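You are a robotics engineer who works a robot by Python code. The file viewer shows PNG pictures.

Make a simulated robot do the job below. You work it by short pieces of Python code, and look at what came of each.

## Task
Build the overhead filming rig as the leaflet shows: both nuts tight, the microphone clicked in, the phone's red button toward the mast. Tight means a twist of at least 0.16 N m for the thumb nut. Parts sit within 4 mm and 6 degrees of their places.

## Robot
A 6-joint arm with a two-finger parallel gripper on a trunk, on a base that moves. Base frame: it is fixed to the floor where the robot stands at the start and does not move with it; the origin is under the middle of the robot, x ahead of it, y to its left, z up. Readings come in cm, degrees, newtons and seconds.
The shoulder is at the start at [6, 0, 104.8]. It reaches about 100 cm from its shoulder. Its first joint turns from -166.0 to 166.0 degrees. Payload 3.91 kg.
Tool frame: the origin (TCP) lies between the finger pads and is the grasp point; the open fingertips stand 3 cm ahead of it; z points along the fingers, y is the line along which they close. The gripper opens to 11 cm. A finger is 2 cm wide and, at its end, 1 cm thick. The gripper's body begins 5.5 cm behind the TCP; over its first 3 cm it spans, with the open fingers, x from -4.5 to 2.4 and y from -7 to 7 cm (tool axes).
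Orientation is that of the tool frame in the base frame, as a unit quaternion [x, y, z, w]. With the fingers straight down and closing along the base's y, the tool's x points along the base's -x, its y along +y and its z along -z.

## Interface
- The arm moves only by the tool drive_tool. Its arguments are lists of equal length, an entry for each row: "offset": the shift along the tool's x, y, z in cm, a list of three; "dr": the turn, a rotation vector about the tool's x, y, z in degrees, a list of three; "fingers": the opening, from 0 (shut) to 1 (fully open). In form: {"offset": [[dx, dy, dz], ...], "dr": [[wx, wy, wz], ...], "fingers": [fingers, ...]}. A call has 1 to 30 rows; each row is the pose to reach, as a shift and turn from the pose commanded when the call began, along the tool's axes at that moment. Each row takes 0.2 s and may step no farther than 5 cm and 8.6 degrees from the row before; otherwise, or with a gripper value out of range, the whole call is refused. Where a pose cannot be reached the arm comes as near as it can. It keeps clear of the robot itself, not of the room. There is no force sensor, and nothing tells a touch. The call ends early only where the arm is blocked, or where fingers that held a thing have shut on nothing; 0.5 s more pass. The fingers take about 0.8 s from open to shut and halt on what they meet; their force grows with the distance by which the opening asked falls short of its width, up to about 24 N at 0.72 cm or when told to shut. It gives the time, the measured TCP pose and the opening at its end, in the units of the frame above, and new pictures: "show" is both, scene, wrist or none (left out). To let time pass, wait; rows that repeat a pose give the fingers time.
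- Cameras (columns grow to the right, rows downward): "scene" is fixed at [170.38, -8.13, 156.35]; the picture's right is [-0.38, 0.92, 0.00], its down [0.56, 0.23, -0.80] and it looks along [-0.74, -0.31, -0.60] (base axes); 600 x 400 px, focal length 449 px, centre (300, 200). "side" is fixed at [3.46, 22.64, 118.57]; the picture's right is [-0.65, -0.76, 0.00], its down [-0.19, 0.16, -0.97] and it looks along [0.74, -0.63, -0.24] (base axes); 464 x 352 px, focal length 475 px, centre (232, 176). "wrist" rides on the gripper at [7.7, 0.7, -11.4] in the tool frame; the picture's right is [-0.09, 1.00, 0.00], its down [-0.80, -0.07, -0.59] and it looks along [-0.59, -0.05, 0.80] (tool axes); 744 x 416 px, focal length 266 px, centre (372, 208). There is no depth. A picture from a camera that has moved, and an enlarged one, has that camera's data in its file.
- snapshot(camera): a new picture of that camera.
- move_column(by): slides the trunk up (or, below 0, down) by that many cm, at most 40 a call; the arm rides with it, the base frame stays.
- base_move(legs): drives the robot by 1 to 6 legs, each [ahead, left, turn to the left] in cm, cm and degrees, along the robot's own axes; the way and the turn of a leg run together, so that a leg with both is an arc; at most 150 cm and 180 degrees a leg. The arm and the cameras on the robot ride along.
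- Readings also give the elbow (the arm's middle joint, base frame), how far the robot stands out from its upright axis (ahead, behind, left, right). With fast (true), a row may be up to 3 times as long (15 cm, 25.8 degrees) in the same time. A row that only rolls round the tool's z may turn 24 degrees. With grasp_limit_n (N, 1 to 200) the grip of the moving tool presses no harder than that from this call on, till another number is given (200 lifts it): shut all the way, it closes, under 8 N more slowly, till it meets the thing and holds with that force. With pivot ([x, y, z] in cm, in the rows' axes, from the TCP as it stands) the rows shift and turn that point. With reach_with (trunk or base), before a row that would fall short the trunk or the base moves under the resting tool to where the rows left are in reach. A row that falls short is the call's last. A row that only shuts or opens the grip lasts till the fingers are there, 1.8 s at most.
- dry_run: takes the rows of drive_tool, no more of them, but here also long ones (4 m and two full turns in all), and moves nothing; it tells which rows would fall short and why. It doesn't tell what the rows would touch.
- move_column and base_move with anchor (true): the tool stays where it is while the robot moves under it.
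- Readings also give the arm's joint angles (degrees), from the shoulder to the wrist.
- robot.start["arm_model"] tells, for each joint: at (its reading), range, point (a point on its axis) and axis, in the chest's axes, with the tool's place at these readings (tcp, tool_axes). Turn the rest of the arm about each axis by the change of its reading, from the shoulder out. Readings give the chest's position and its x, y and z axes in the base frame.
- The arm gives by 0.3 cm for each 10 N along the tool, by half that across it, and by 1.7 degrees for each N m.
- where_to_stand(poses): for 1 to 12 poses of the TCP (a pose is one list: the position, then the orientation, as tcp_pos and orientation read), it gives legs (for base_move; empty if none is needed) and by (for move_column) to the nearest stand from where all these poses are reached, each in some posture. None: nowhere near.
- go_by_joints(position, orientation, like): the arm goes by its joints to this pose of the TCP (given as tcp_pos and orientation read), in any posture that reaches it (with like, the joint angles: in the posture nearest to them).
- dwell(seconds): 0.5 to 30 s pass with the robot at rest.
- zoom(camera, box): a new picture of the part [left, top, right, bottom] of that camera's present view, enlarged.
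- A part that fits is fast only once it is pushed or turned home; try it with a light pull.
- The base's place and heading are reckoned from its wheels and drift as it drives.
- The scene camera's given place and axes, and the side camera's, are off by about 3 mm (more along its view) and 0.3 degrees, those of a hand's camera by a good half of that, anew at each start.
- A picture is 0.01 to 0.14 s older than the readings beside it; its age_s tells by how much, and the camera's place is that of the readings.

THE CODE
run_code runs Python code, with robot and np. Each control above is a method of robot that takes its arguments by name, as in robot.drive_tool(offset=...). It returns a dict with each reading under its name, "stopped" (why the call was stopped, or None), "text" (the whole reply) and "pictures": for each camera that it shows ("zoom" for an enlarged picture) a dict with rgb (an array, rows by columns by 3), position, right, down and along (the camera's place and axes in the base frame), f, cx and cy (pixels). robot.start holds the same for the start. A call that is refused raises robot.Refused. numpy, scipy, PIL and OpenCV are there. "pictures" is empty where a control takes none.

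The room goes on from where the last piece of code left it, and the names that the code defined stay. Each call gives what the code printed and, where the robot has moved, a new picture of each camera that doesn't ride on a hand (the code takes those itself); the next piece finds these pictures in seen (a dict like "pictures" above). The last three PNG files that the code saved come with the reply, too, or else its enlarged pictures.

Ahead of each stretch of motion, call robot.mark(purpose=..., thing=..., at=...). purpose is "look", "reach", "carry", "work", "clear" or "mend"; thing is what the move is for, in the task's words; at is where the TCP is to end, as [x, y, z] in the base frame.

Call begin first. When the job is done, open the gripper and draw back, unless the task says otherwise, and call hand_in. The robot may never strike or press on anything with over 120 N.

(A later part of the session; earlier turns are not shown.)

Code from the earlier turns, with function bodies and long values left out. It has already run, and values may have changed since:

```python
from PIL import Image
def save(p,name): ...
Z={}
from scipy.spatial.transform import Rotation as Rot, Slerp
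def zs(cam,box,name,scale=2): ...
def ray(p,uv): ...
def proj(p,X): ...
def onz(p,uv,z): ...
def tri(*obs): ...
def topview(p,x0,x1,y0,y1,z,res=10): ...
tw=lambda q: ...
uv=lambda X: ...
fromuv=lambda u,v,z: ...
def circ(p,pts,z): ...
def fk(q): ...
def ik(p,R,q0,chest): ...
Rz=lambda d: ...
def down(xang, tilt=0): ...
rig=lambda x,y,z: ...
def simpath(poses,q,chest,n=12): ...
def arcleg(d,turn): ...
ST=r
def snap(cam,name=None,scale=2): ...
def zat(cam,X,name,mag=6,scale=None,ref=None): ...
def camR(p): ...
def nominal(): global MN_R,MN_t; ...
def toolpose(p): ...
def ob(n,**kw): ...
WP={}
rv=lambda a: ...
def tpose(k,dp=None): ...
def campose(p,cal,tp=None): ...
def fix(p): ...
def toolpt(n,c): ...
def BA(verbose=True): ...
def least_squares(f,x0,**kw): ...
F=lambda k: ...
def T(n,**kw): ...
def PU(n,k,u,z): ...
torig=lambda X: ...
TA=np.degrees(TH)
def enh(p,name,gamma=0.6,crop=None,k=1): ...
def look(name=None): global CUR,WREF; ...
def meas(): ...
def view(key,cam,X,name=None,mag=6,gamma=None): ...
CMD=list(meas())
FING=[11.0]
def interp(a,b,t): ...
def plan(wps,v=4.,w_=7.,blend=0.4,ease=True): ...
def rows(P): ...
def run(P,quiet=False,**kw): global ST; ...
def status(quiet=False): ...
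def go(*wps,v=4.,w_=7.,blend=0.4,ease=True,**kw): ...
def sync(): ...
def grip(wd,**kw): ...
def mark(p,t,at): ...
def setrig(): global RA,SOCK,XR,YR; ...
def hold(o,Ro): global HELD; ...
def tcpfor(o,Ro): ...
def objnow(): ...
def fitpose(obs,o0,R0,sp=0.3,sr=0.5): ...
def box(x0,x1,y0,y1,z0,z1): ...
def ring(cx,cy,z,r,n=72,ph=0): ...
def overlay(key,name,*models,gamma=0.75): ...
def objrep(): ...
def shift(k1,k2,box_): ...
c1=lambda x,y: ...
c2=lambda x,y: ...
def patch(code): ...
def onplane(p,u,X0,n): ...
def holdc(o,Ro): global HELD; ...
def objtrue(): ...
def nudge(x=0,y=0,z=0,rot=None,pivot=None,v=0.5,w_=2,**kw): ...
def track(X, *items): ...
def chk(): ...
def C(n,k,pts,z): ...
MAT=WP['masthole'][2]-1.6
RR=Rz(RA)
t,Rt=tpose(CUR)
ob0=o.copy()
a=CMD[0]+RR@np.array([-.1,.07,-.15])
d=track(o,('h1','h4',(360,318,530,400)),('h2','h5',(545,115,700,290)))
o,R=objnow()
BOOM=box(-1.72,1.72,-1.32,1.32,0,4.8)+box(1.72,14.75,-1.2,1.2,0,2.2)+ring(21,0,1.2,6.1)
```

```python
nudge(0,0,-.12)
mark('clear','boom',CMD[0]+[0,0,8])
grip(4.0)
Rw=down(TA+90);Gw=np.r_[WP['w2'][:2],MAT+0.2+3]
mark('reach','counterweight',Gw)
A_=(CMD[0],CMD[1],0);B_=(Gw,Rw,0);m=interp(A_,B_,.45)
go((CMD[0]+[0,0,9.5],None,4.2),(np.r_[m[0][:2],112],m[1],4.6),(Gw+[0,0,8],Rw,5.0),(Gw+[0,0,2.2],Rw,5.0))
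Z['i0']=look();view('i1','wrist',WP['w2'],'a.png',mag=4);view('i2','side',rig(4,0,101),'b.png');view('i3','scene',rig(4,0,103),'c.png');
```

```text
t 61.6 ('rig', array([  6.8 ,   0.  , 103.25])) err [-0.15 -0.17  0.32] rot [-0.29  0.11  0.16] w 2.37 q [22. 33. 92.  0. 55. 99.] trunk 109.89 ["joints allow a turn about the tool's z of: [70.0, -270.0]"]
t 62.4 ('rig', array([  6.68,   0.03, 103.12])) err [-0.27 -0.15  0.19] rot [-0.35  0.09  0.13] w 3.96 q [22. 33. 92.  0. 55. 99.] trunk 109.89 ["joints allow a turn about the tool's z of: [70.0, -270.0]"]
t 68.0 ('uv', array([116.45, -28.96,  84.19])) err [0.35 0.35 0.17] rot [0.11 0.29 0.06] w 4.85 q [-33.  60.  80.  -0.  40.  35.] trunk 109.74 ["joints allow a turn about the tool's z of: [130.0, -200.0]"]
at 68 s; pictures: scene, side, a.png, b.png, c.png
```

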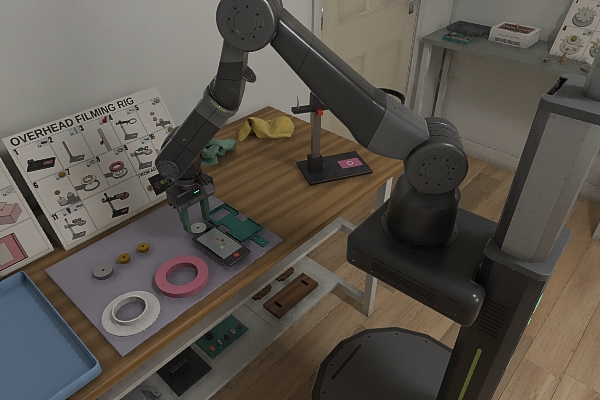

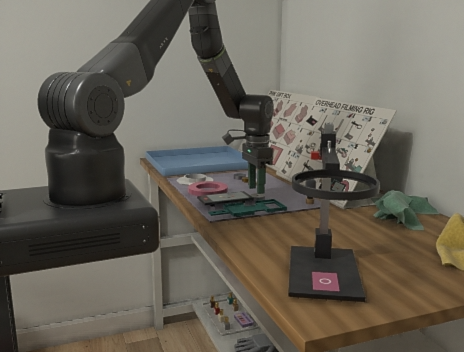

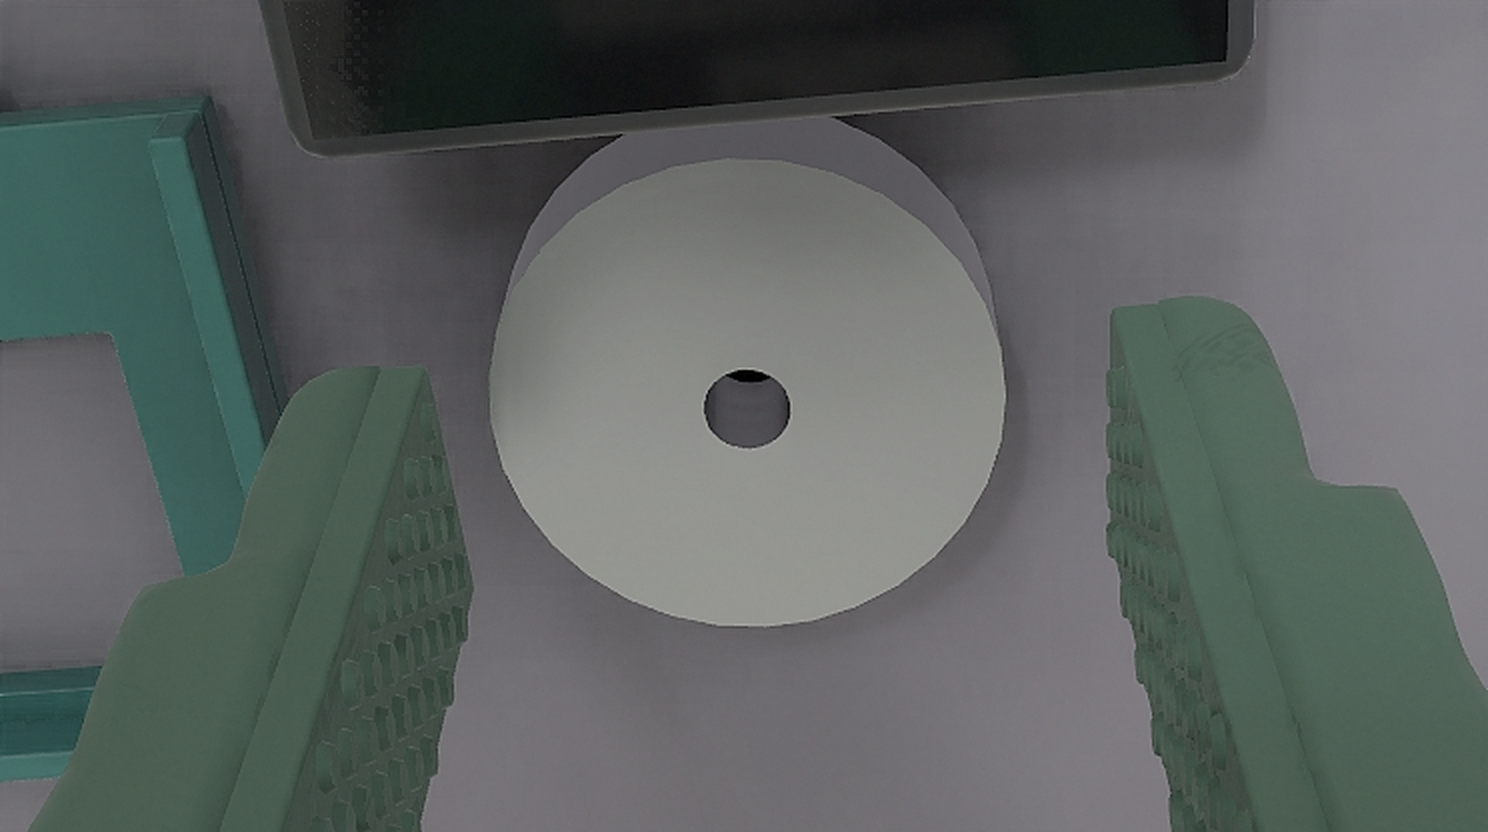

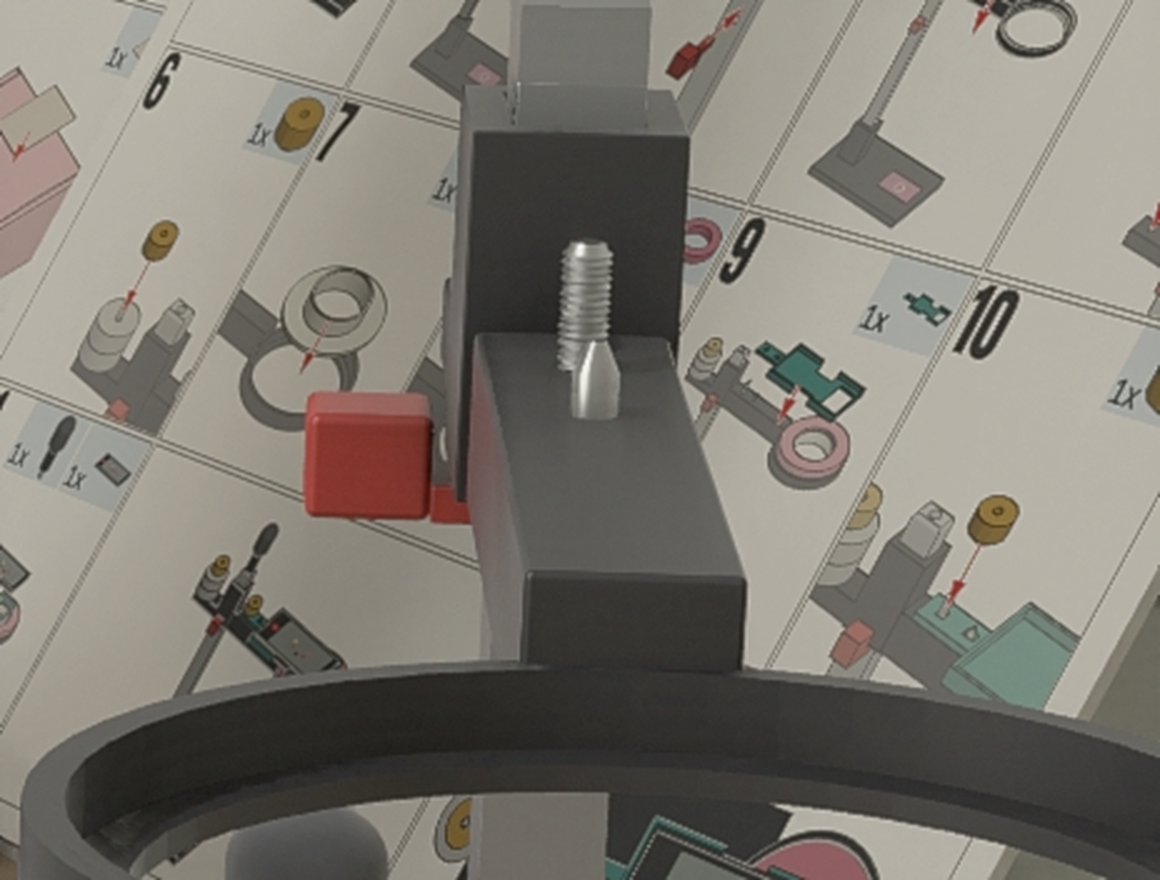

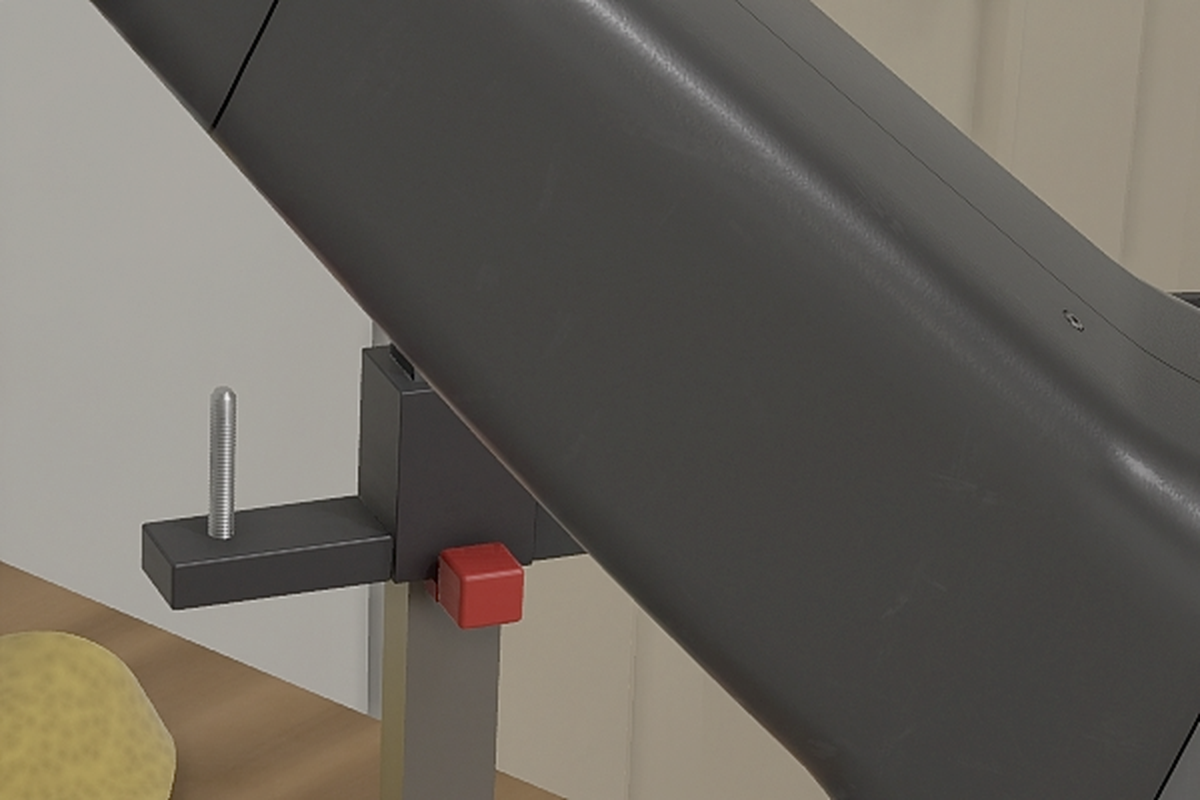

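```python
BO,BR=fitpose([('i3',(363,348),(-1.72,1.32,4.8)),('i3',(402,391),(-1.72,-1.32,4.8)),('i3',(397,582),(-1.72,-1.32,0)),('i3',(224,390),(-5.6,0,4.8)),('i2',(464,85),(-1.72,-1.32,4.8)),('i2',(673,90),(-1.72,1.32,4.8)),('i2',(690,135),(1.72,1.32,4.8)),('i2',(473,130),(1.72,-1.32,4.8)),('i2',(587,243),(4,0,3.88)),('i2',(526,571),(14.75,-1.2,2.2)),('i2',(748,577),(14.75,1.2,2.2))],rig(0,0,99.75),RR,sr=1)
def boomrep(): print('boom',torig(BO),Rot.from_matrix(RR.T@BR).as_rotvec(degrees=True),'stud1',torig(BO+BR@[-5.6,0,4.8]),'stud2',torig(BO+BR@[4,0,3.88]),'hoop',torig(BO+BR@[21,0,1.2]))
boomrep()
def relto(k,u,z):
    # shift that makes the hand camera's view agree with a known point
    return onz(F(k),u,z)
X=PU('w2','i1',(747.5,408.5),WP['w2'][2]);C('w','i1',[(489,385),(740,158),(1005,395),(757,627)],WP['w2'][2]);C('h','i1',[(704,408),(747,369),(791,409),(748,448)],WP['w2'][2])
print(uv(WP['w2']))
def goerr(target,R,wd,v=1.5,**kw):
    t,Rt=tpose(CUR);return go((CMD[0]+target-t,R@Rt.T@CMD[1],wd),v=v,**kw)
goerr(np.r_[X[:2],MAT+3.2],Rw,4.85);grip(0)
assert 4.0<ST['width']<4.3
look();view('i4','wrist',WP['w2'],'a.png',mag=4);
```

```text
fit res [ 0.8 -0.3  0.7  1.8 -0.6  2.2  0.2  0.6  0.4  0.4 -1.8 -0.3 -0.3  0.2  2.2  0.5  1.7 -4.1 -1.9  0.1  1.1  0.9] shift [ 0.17 -0.03 -0.02] [ 0.15  0.84 -0.09]
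boom [ 0.17 -0.03 99.73] [ 0.15  0.84 -0.09] stud1 [ -5.36  -0.03 104.61] stud2 [  4.23  -0.05 103.55] hoop [ 21.19  -0.06 100.62]
w2 uv [116.13 -29.24  79.82] rig [-38.75 -16.78  79.82]
w uv [116.13 -29.25  79.82] rig [-38.75 -16.77  79.82] dia 4.22 err 0.00
h uv [116.13 -29.25  79.82] rig [-38.75 -16.77  79.82] dia 0.71 err 0.00
[116.1  -29.31  79.82]
t 69.2 ('uv', array([115.99, -29.5 ,  81.99])) err [0.21 0.09 0.34] rot [ 0.25 -0.15  0.27] w 4.85 q [-32.  63.  79.   1.  38.  34.] trunk 109.74 ["joints allow a turn about the tool's z of: [130.0, -200.0]"]
t 70.6 ('uv', array([116.01, -29.48,  81.99])) err [0.23 0.1  0.34] rot [ 0.26 -0.09  0.28] w 4.14 q [-32.  63.  79.   1.  38.  34.] trunk 109.74 ["joints allow a turn about the tool's z of: [130.0, -200.0]"]
at 71 s; pictures: scene, side, a.png
```

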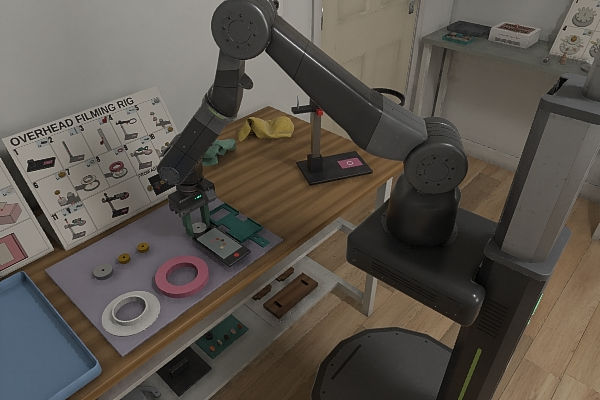

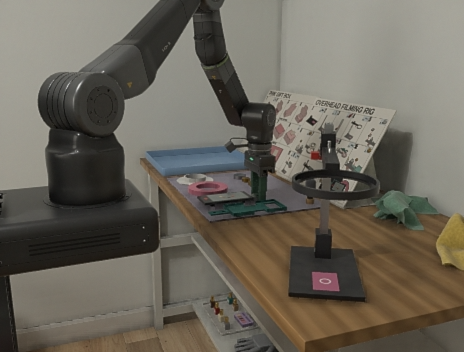

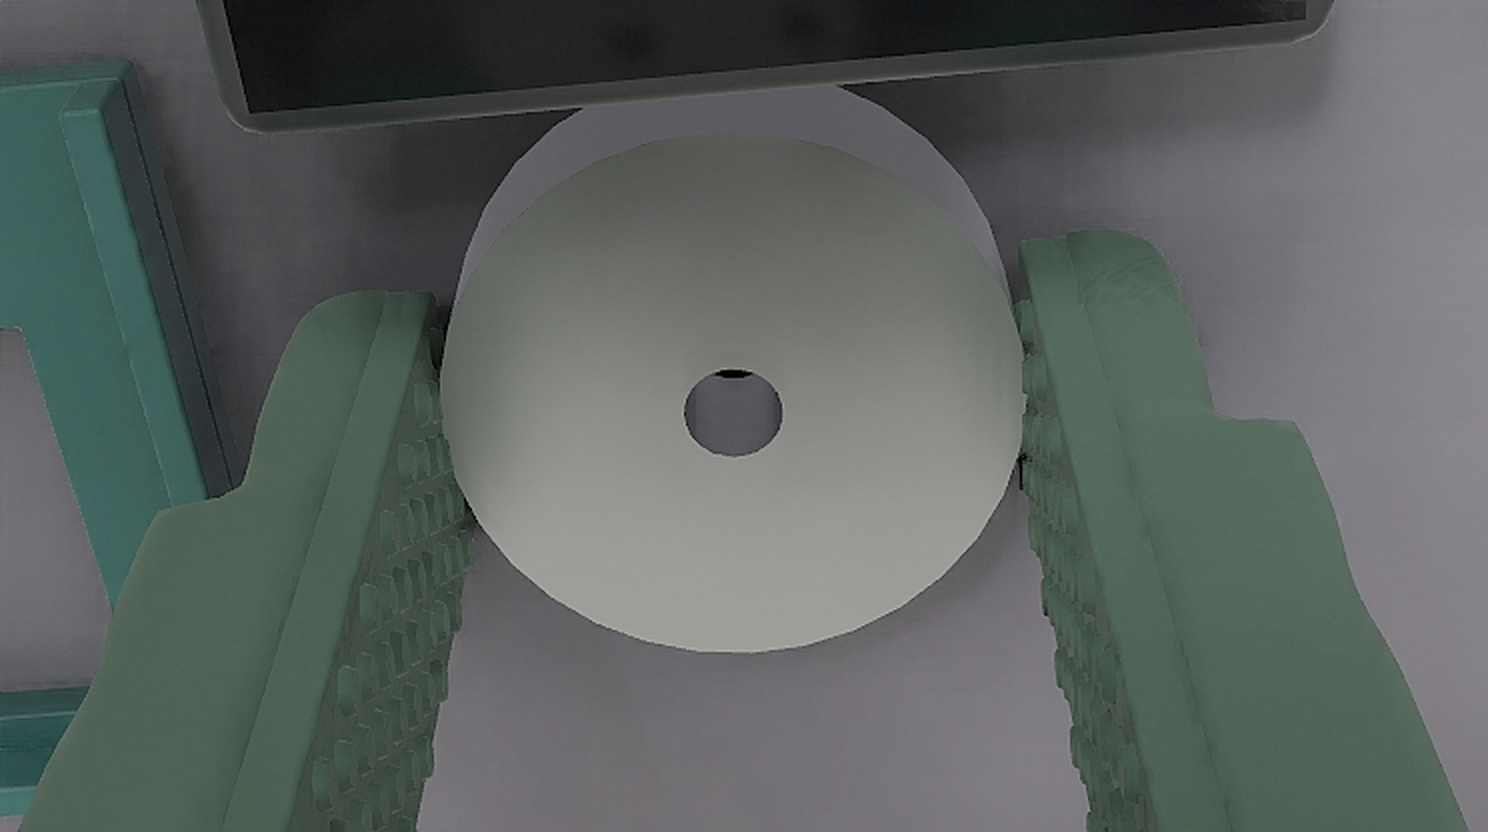

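```python
X=PU('w2','i4',(733.5,413),WP['w2'][2]);C('w','i4',[(441,390),(725,132),(1026,395),(742,653)],WP['w2'][2])
t,Rt=tpose(CUR);HELD=(Rt.T@(X-[0,0,1.2]-t),Rt.T@Rz(TA+90+180));print(HELD[0])
BRIG=[np.array([-.2,-.15,.17]),np.array([-.25,.1,.13])];BMAT=[np.array([.3,.15,.22]),np.array([.1,.1,.1])]
def atrig(pr,*w): return (pr[0]-RR@BRIG[0],rv(-RR@BRIG[1])@pr[1])+w
def atmat(pr,*w): return (pr[0]-Rz(TA)@BMAT[0],rv(-Rz(TA)@BMAT[1])@pr[1])+w
bo=lambda x,y,z: BO+BR@np.array([x,y,z],float)
def carry(o,Ro,hover,up=3.5,lift=9,frac=0.45,zmid=None,**kw):
    e0=atrig(tcpfor(o+hover*Ro[:,2],Ro));e1=atrig(tcpfor(o+(hover+up)*Ro[:,2],Ro))
    m=interp((CMD[0],CMD[1],0),e1+(0,),frac)
    P=plan([(CMD[0]+[0,0,lift],),(np.r_[m[0][:2],zmid or e1[0][2]],m[1]),e1,e0],**kw);print(len(P),'rows');return run(P)
mark('carry','counterweight',tcpfor(bo(-5.6,0,1.1),BR)[0])
carry(bo(-5.6,0,4.8),BR,0.6)
look();view('j1','scene',rig(-4,0,107),'a.png');view('j2','side',rig(-5.4,0,106),'b.png');view('j3','wrist',bo(-5.6,0,5),'c.png',mag=3);objrep()
```

```text
w2 uv [116.02 -29.28  79.82] rig [-38.67 -16.69  79.82]
w uv [116.02 -29.28  79.82] rig [-38.67 -16.69  79.82] dia 4.22 err 0.01
[ 0.2  -0.01  3.37]
22 rows
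t 76.2 ('rig', array([ -4.98,  -0.05, 108.57])) err [-0.1  -0.15  0.17] rot [-0.13  0.16  0.3 ] w 4.14 q [  9.  30.  87.   1.  62. 112.] trunk 109.78 ["joints allow a turn about the tool's z of: [60.0, -280.0]"]
  obj [ -5.25  -0.02 105.21] [0.27 0.9  0.08]
at 76 s; pictures: scene, side, a.png, b.png, c.png
```

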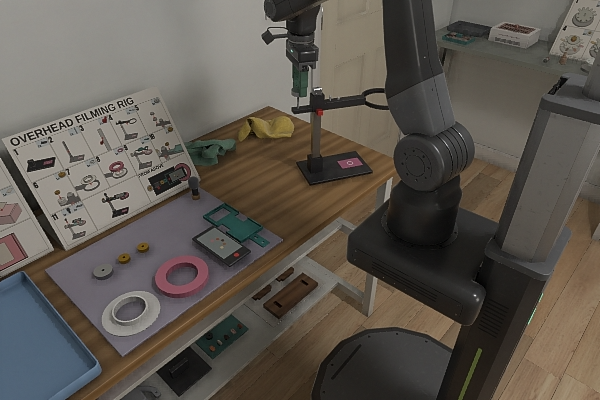

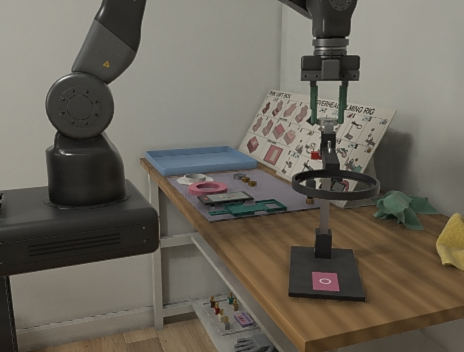

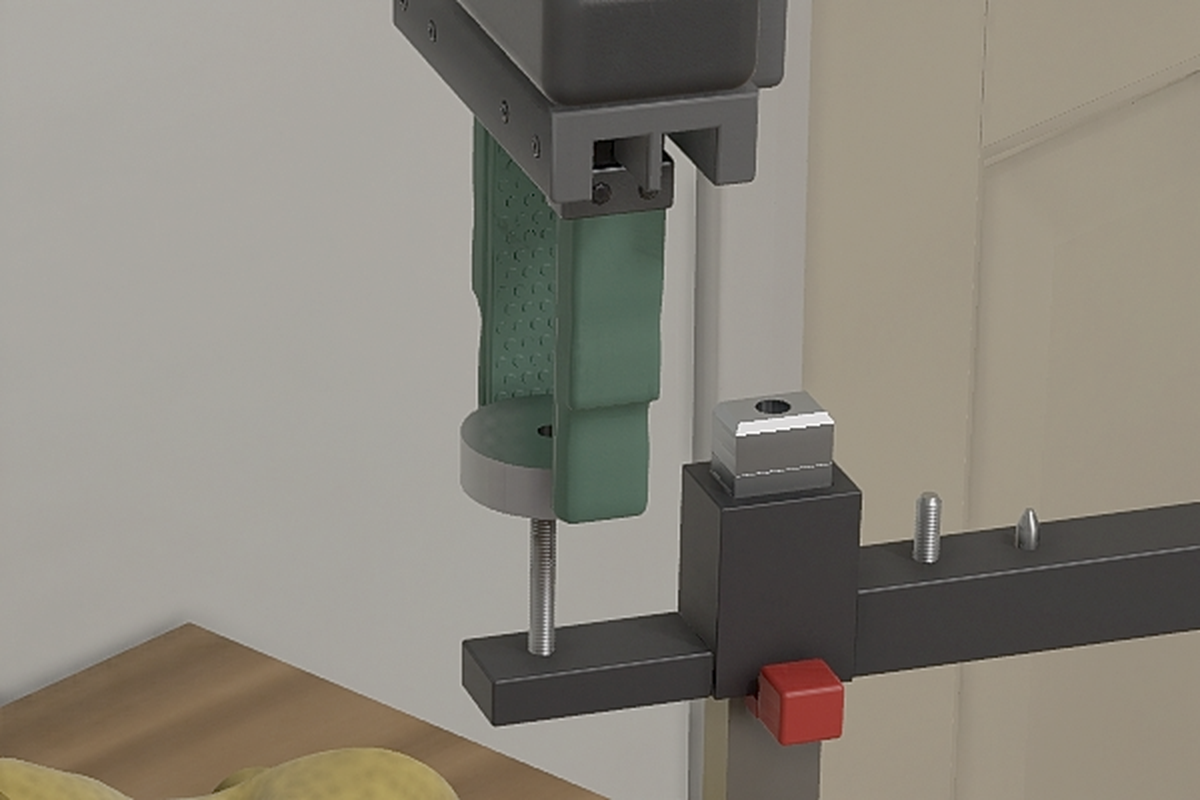

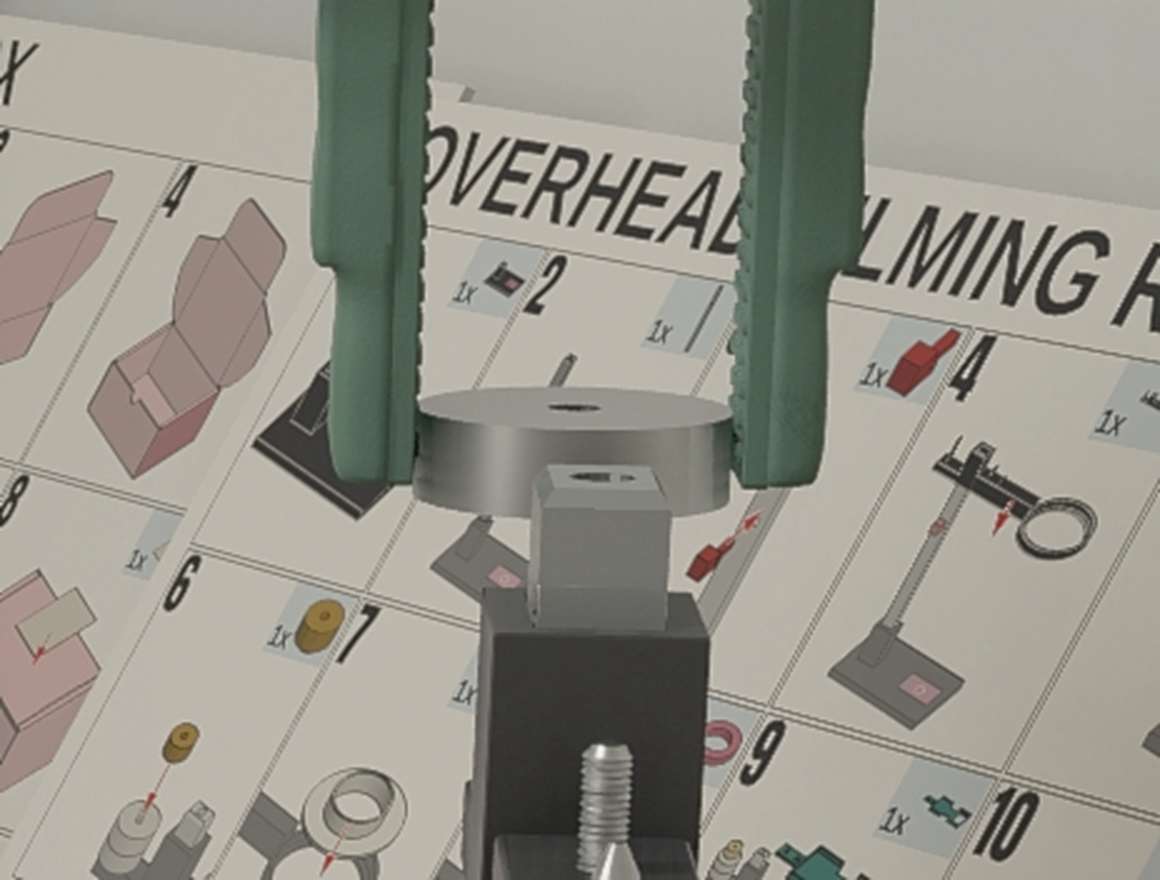

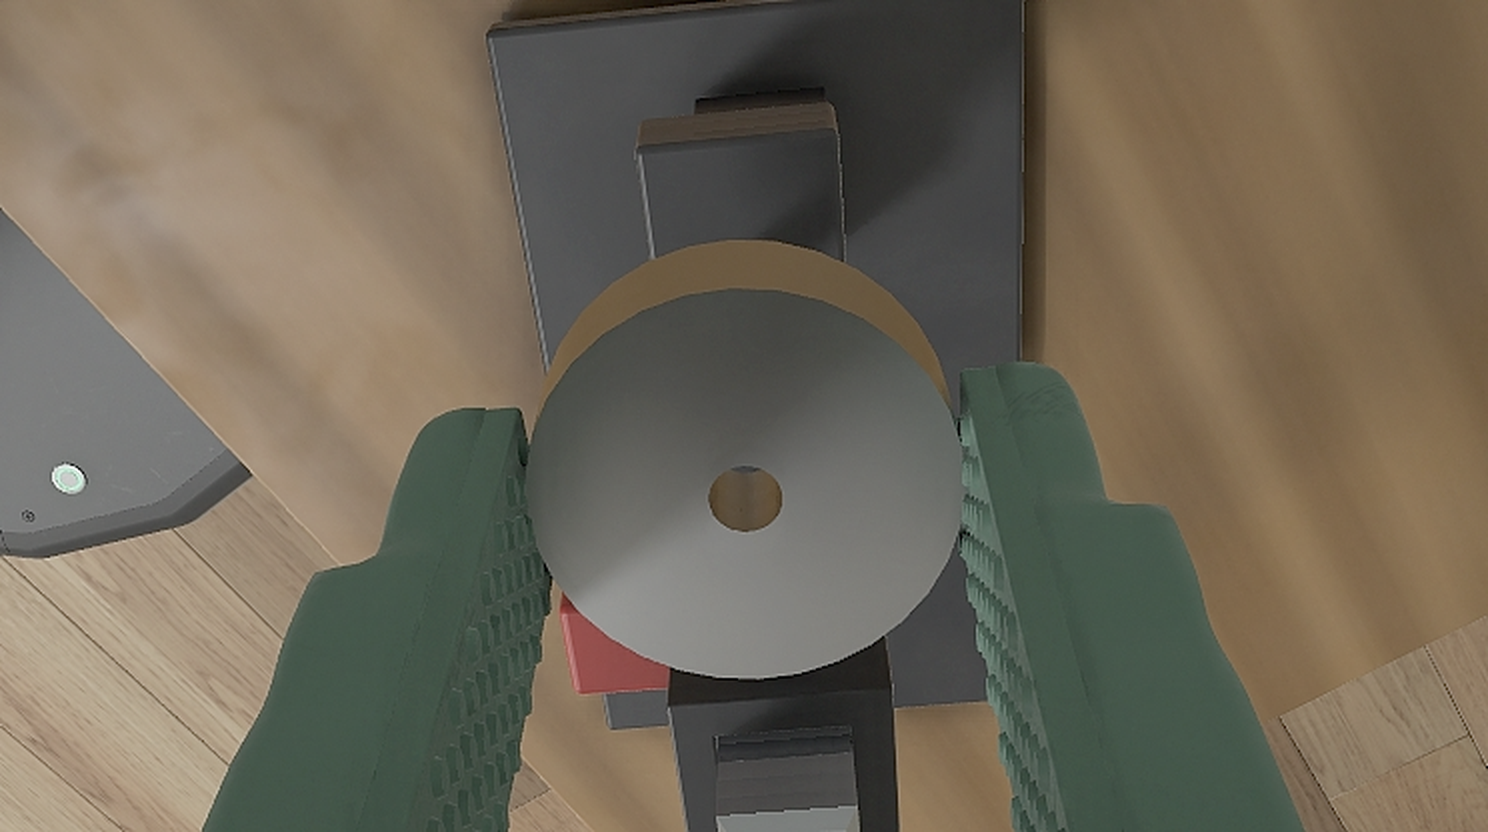

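```python
X=T('hole',j1=(551.5,431),j2=(574.5,407.5));tob=lambda X: BR.T@(X-BO);print(tob(X))
print(proj(F('j1'),bo(-5.6,0,3.5)),proj(F('j1'),bo(-5.6,0,1.1)))
overlay('j1','a.png',(ring(0,0,0,2.1)+ring(0,0,-1.2,2.1)+ring(0,0,0,.35)+ring(0,0,-1.2,.35),X,BR),(ring(-5.6,0,4.8,.2)+ring(-5.6,0,3.5,.3)+ring(-5.6,0,1.1,.3),BO,BR))
Image.open('a.png').crop((420,380,700,680)).resize((840,900),Image.BICUBIC).save('a.png')
```

```text
hole xyz [ 64.18 -53.18 106.46] uv [ 78.71 -27.42 106.46] rig [ -5.2   -0.11 106.46] [0.01 0.01]
[-5.47 -0.07  6.65]
[543.85 559.75] [542.76 655.42]
at 76 s; pictures: a.png
```

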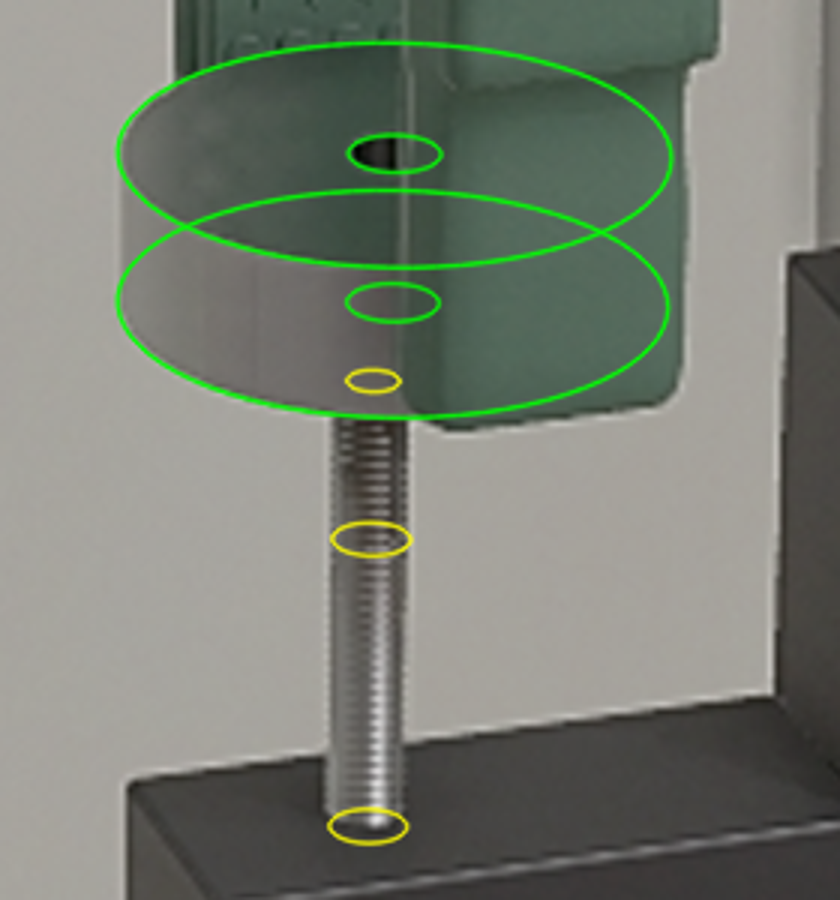

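```python
def bn(x=0,y=0,z=0,v=0.5,**kw): return go((CMD[0]+BR@np.array([x,y,z],float),),v=v,**kw)
def chk():
    look();view('j4','scene',rig(-4,0,107),'a.png');view('j5','side',rig(-5.4,0,106),'b.png')
    d=track(X,('j1','j4',(480,330,650,450)),('j2','j5',(335,60,425,260)));e=tob(X+RR@d);print(e);return e
bn(-.16,.07,-.5);e=chk()
if np.hypot(e[0]+5.62,e[1])<0.11:
    bn(0,0,-.8,v=0.4);e=chk()
```

```text
t 77.2 ('rig', array([ -5.05,  -0.12, 108.23])) err [ 0.   -0.28  0.32] rot [-0.17  0.13  0.19] w 4.14 q [  9.  30.  87.   1.  62. 112.] trunk 109.78 ["joints allow a turn about the tool's z of: [60.0, -280.0]"]
   j4 [-5.89 21.48] 0.99
   j5 [-2.65 35.3 ] 0.99
  moved [-0.145, -0.002, -0.494] res [-0.02 -0.09 -0.02  0.05]
[-5.61 -0.07  6.15]
t 78.3 ('rig', array([ -5.17,  -0.  , 107.18])) err [-0.11 -0.17  0.07] rot [-0.19  0.15  0.24] w 4.14 q [  9.  31.  87.   1.  61. 112.] trunk 109.78 ["joints allow a turn about the tool's z of: [60.0, -280.0]"]
   j4 [-11.15  51.94] 0.96
   j5 [ 4.51 92.93] 0.98
  moved [-0.226, 0.137, -1.275] res [ 0.01  0.03  0.01 -0.02]
[-5.68  0.06  5.37]
at 78 s; pictures: scene, side, a.png, b.png
```

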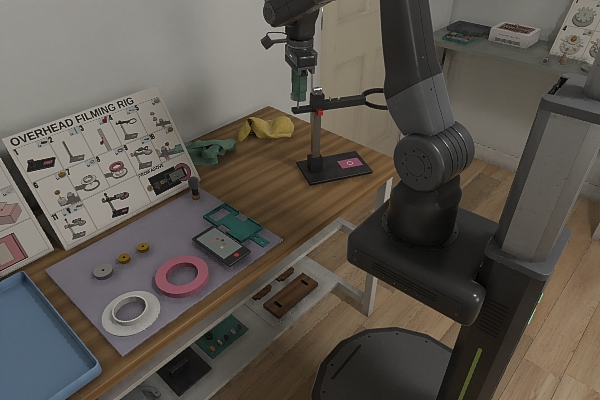

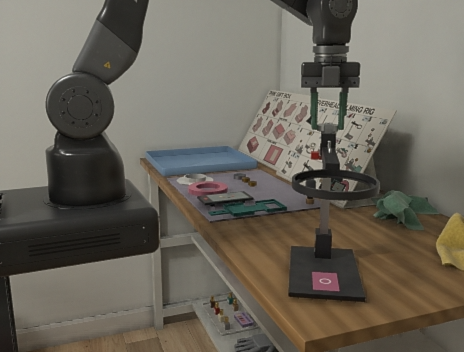

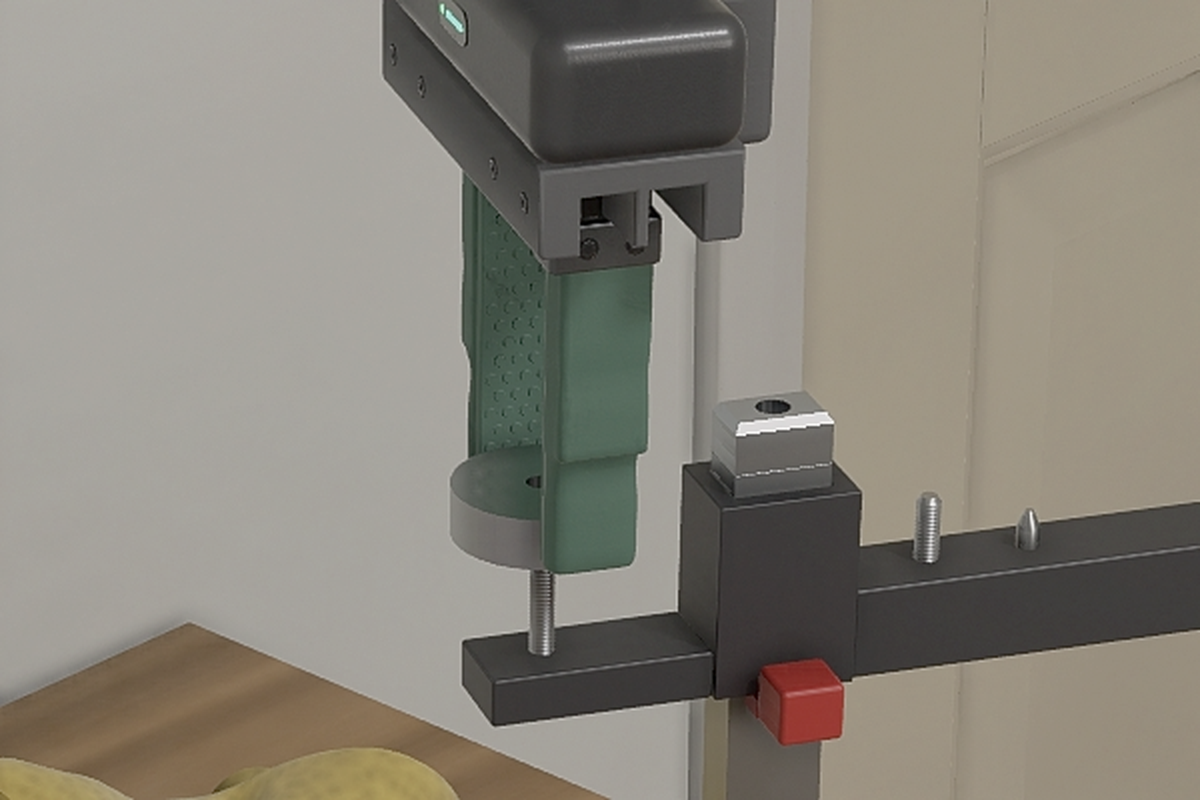

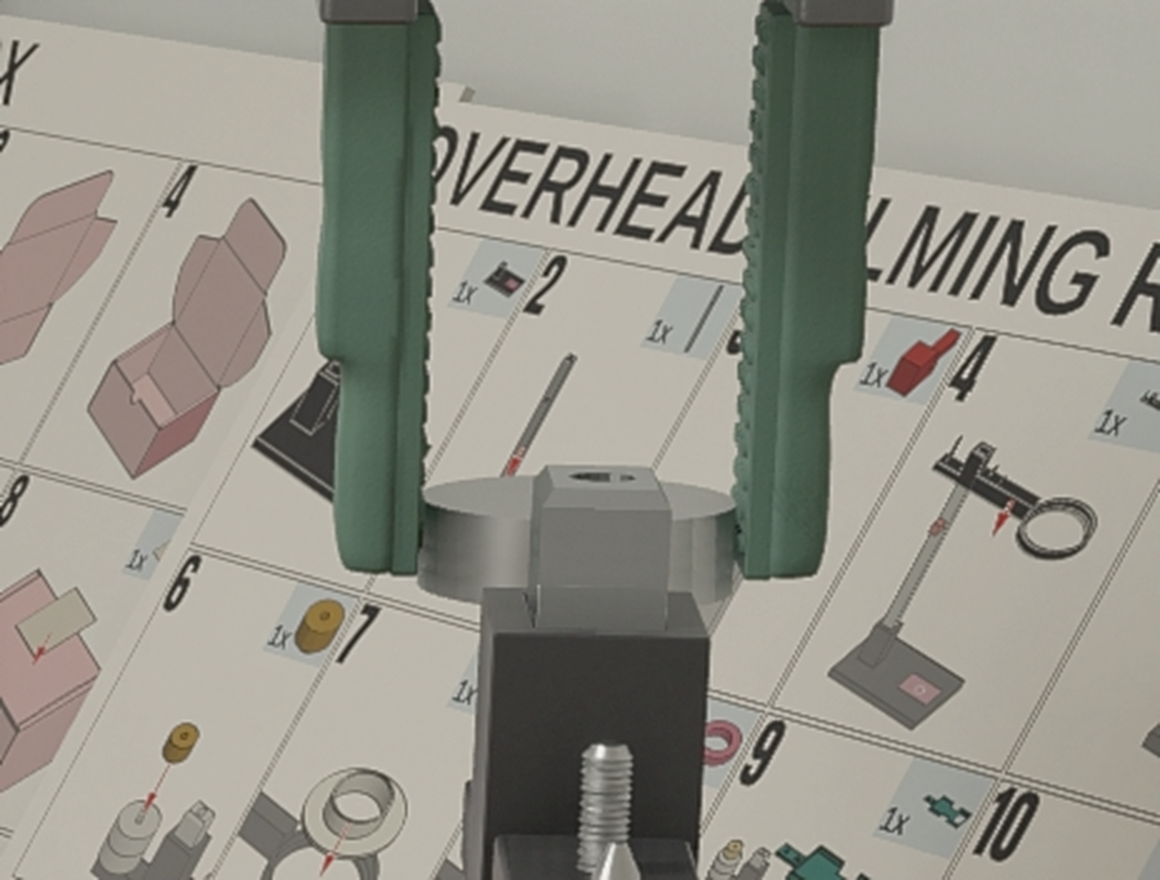

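```python
bn(.03,-.03,-3.02,v=0.8)
look();view('j6','scene',rig(-4,0,107),'a.png')
print('bias',RR.T@(tcpfor(bo(-5.62,0,1.15),BR)[0]-CMD[0]))
mark('clear','counterweight',CMD[0]+[0,0,6]);grip(5.2)
Rw=down(TA+20);Gw=np.r_[WP['w1'][:2],MAT+3.2]
def fetch(G,R,wd,hover=2.2,rise=7,frac=0.45,up=6,zmid=None):
    e0=atmat((G+[0,0,hover],R),wd);e1=atmat((G+[0,0,hover+up],R),wd);m=interp((CMD[0],CMD[1],FING[0]),e1,frac)
    P=plan([(CMD[0]+[0,0,rise],),(np.r_[m[0][:2],zmid or CMD[0][2]+rise-2],m[1],m[2]),e1,e0]);print(len(P),'rows');return run(P)
mark('reach','counterweight',Gw)
fetch(Gw,Rw,5.2,zmid=105)
look();view('i5','wrist',WP['w1'],'b.png',mag=4);view('i6','side',rig(4,0,101),'c.png');
```

```text
t 79.7 ('rig', array([ -5.16,  -0.06, 104.3 ])) err [-0.08 -0.21  0.21] rot [-0.17  0.23  0.23] w 4.14 q [  9.  33.  90.   1.  56. 112.] trunk 109.78 ["joints allow a turn about the tool's z of: [60.0, -280.0]"]
bias [-0.09 -0.19  0.24]
t 80.5 ('rig', array([ -5.14,  -0.18, 104.16])) err [-0.06 -0.33  0.08] rot [-0.35  0.1  -0.02] w 5.24 q [  9.  33.  90.   1.  56. 112.] trunk 109.78 ["joints allow a turn about the tool's z of: [60.0, -280.0]"]
22 rows
t 86.0 ('uv', array([140.6 , -34.11,  84.1 ])) err [ 0.39 -0.26  0.3 ] rot [-0.02 -0.08 -0.1 ] w 5.24 q [-46.  79.  34.   0.  67. 119.] trunk 109.8 ["joints allow a turn about the tool's z of: [50.0, -290.0]"]
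at 86 s; pictures: scene, side, a.png, b.png, c.png
```

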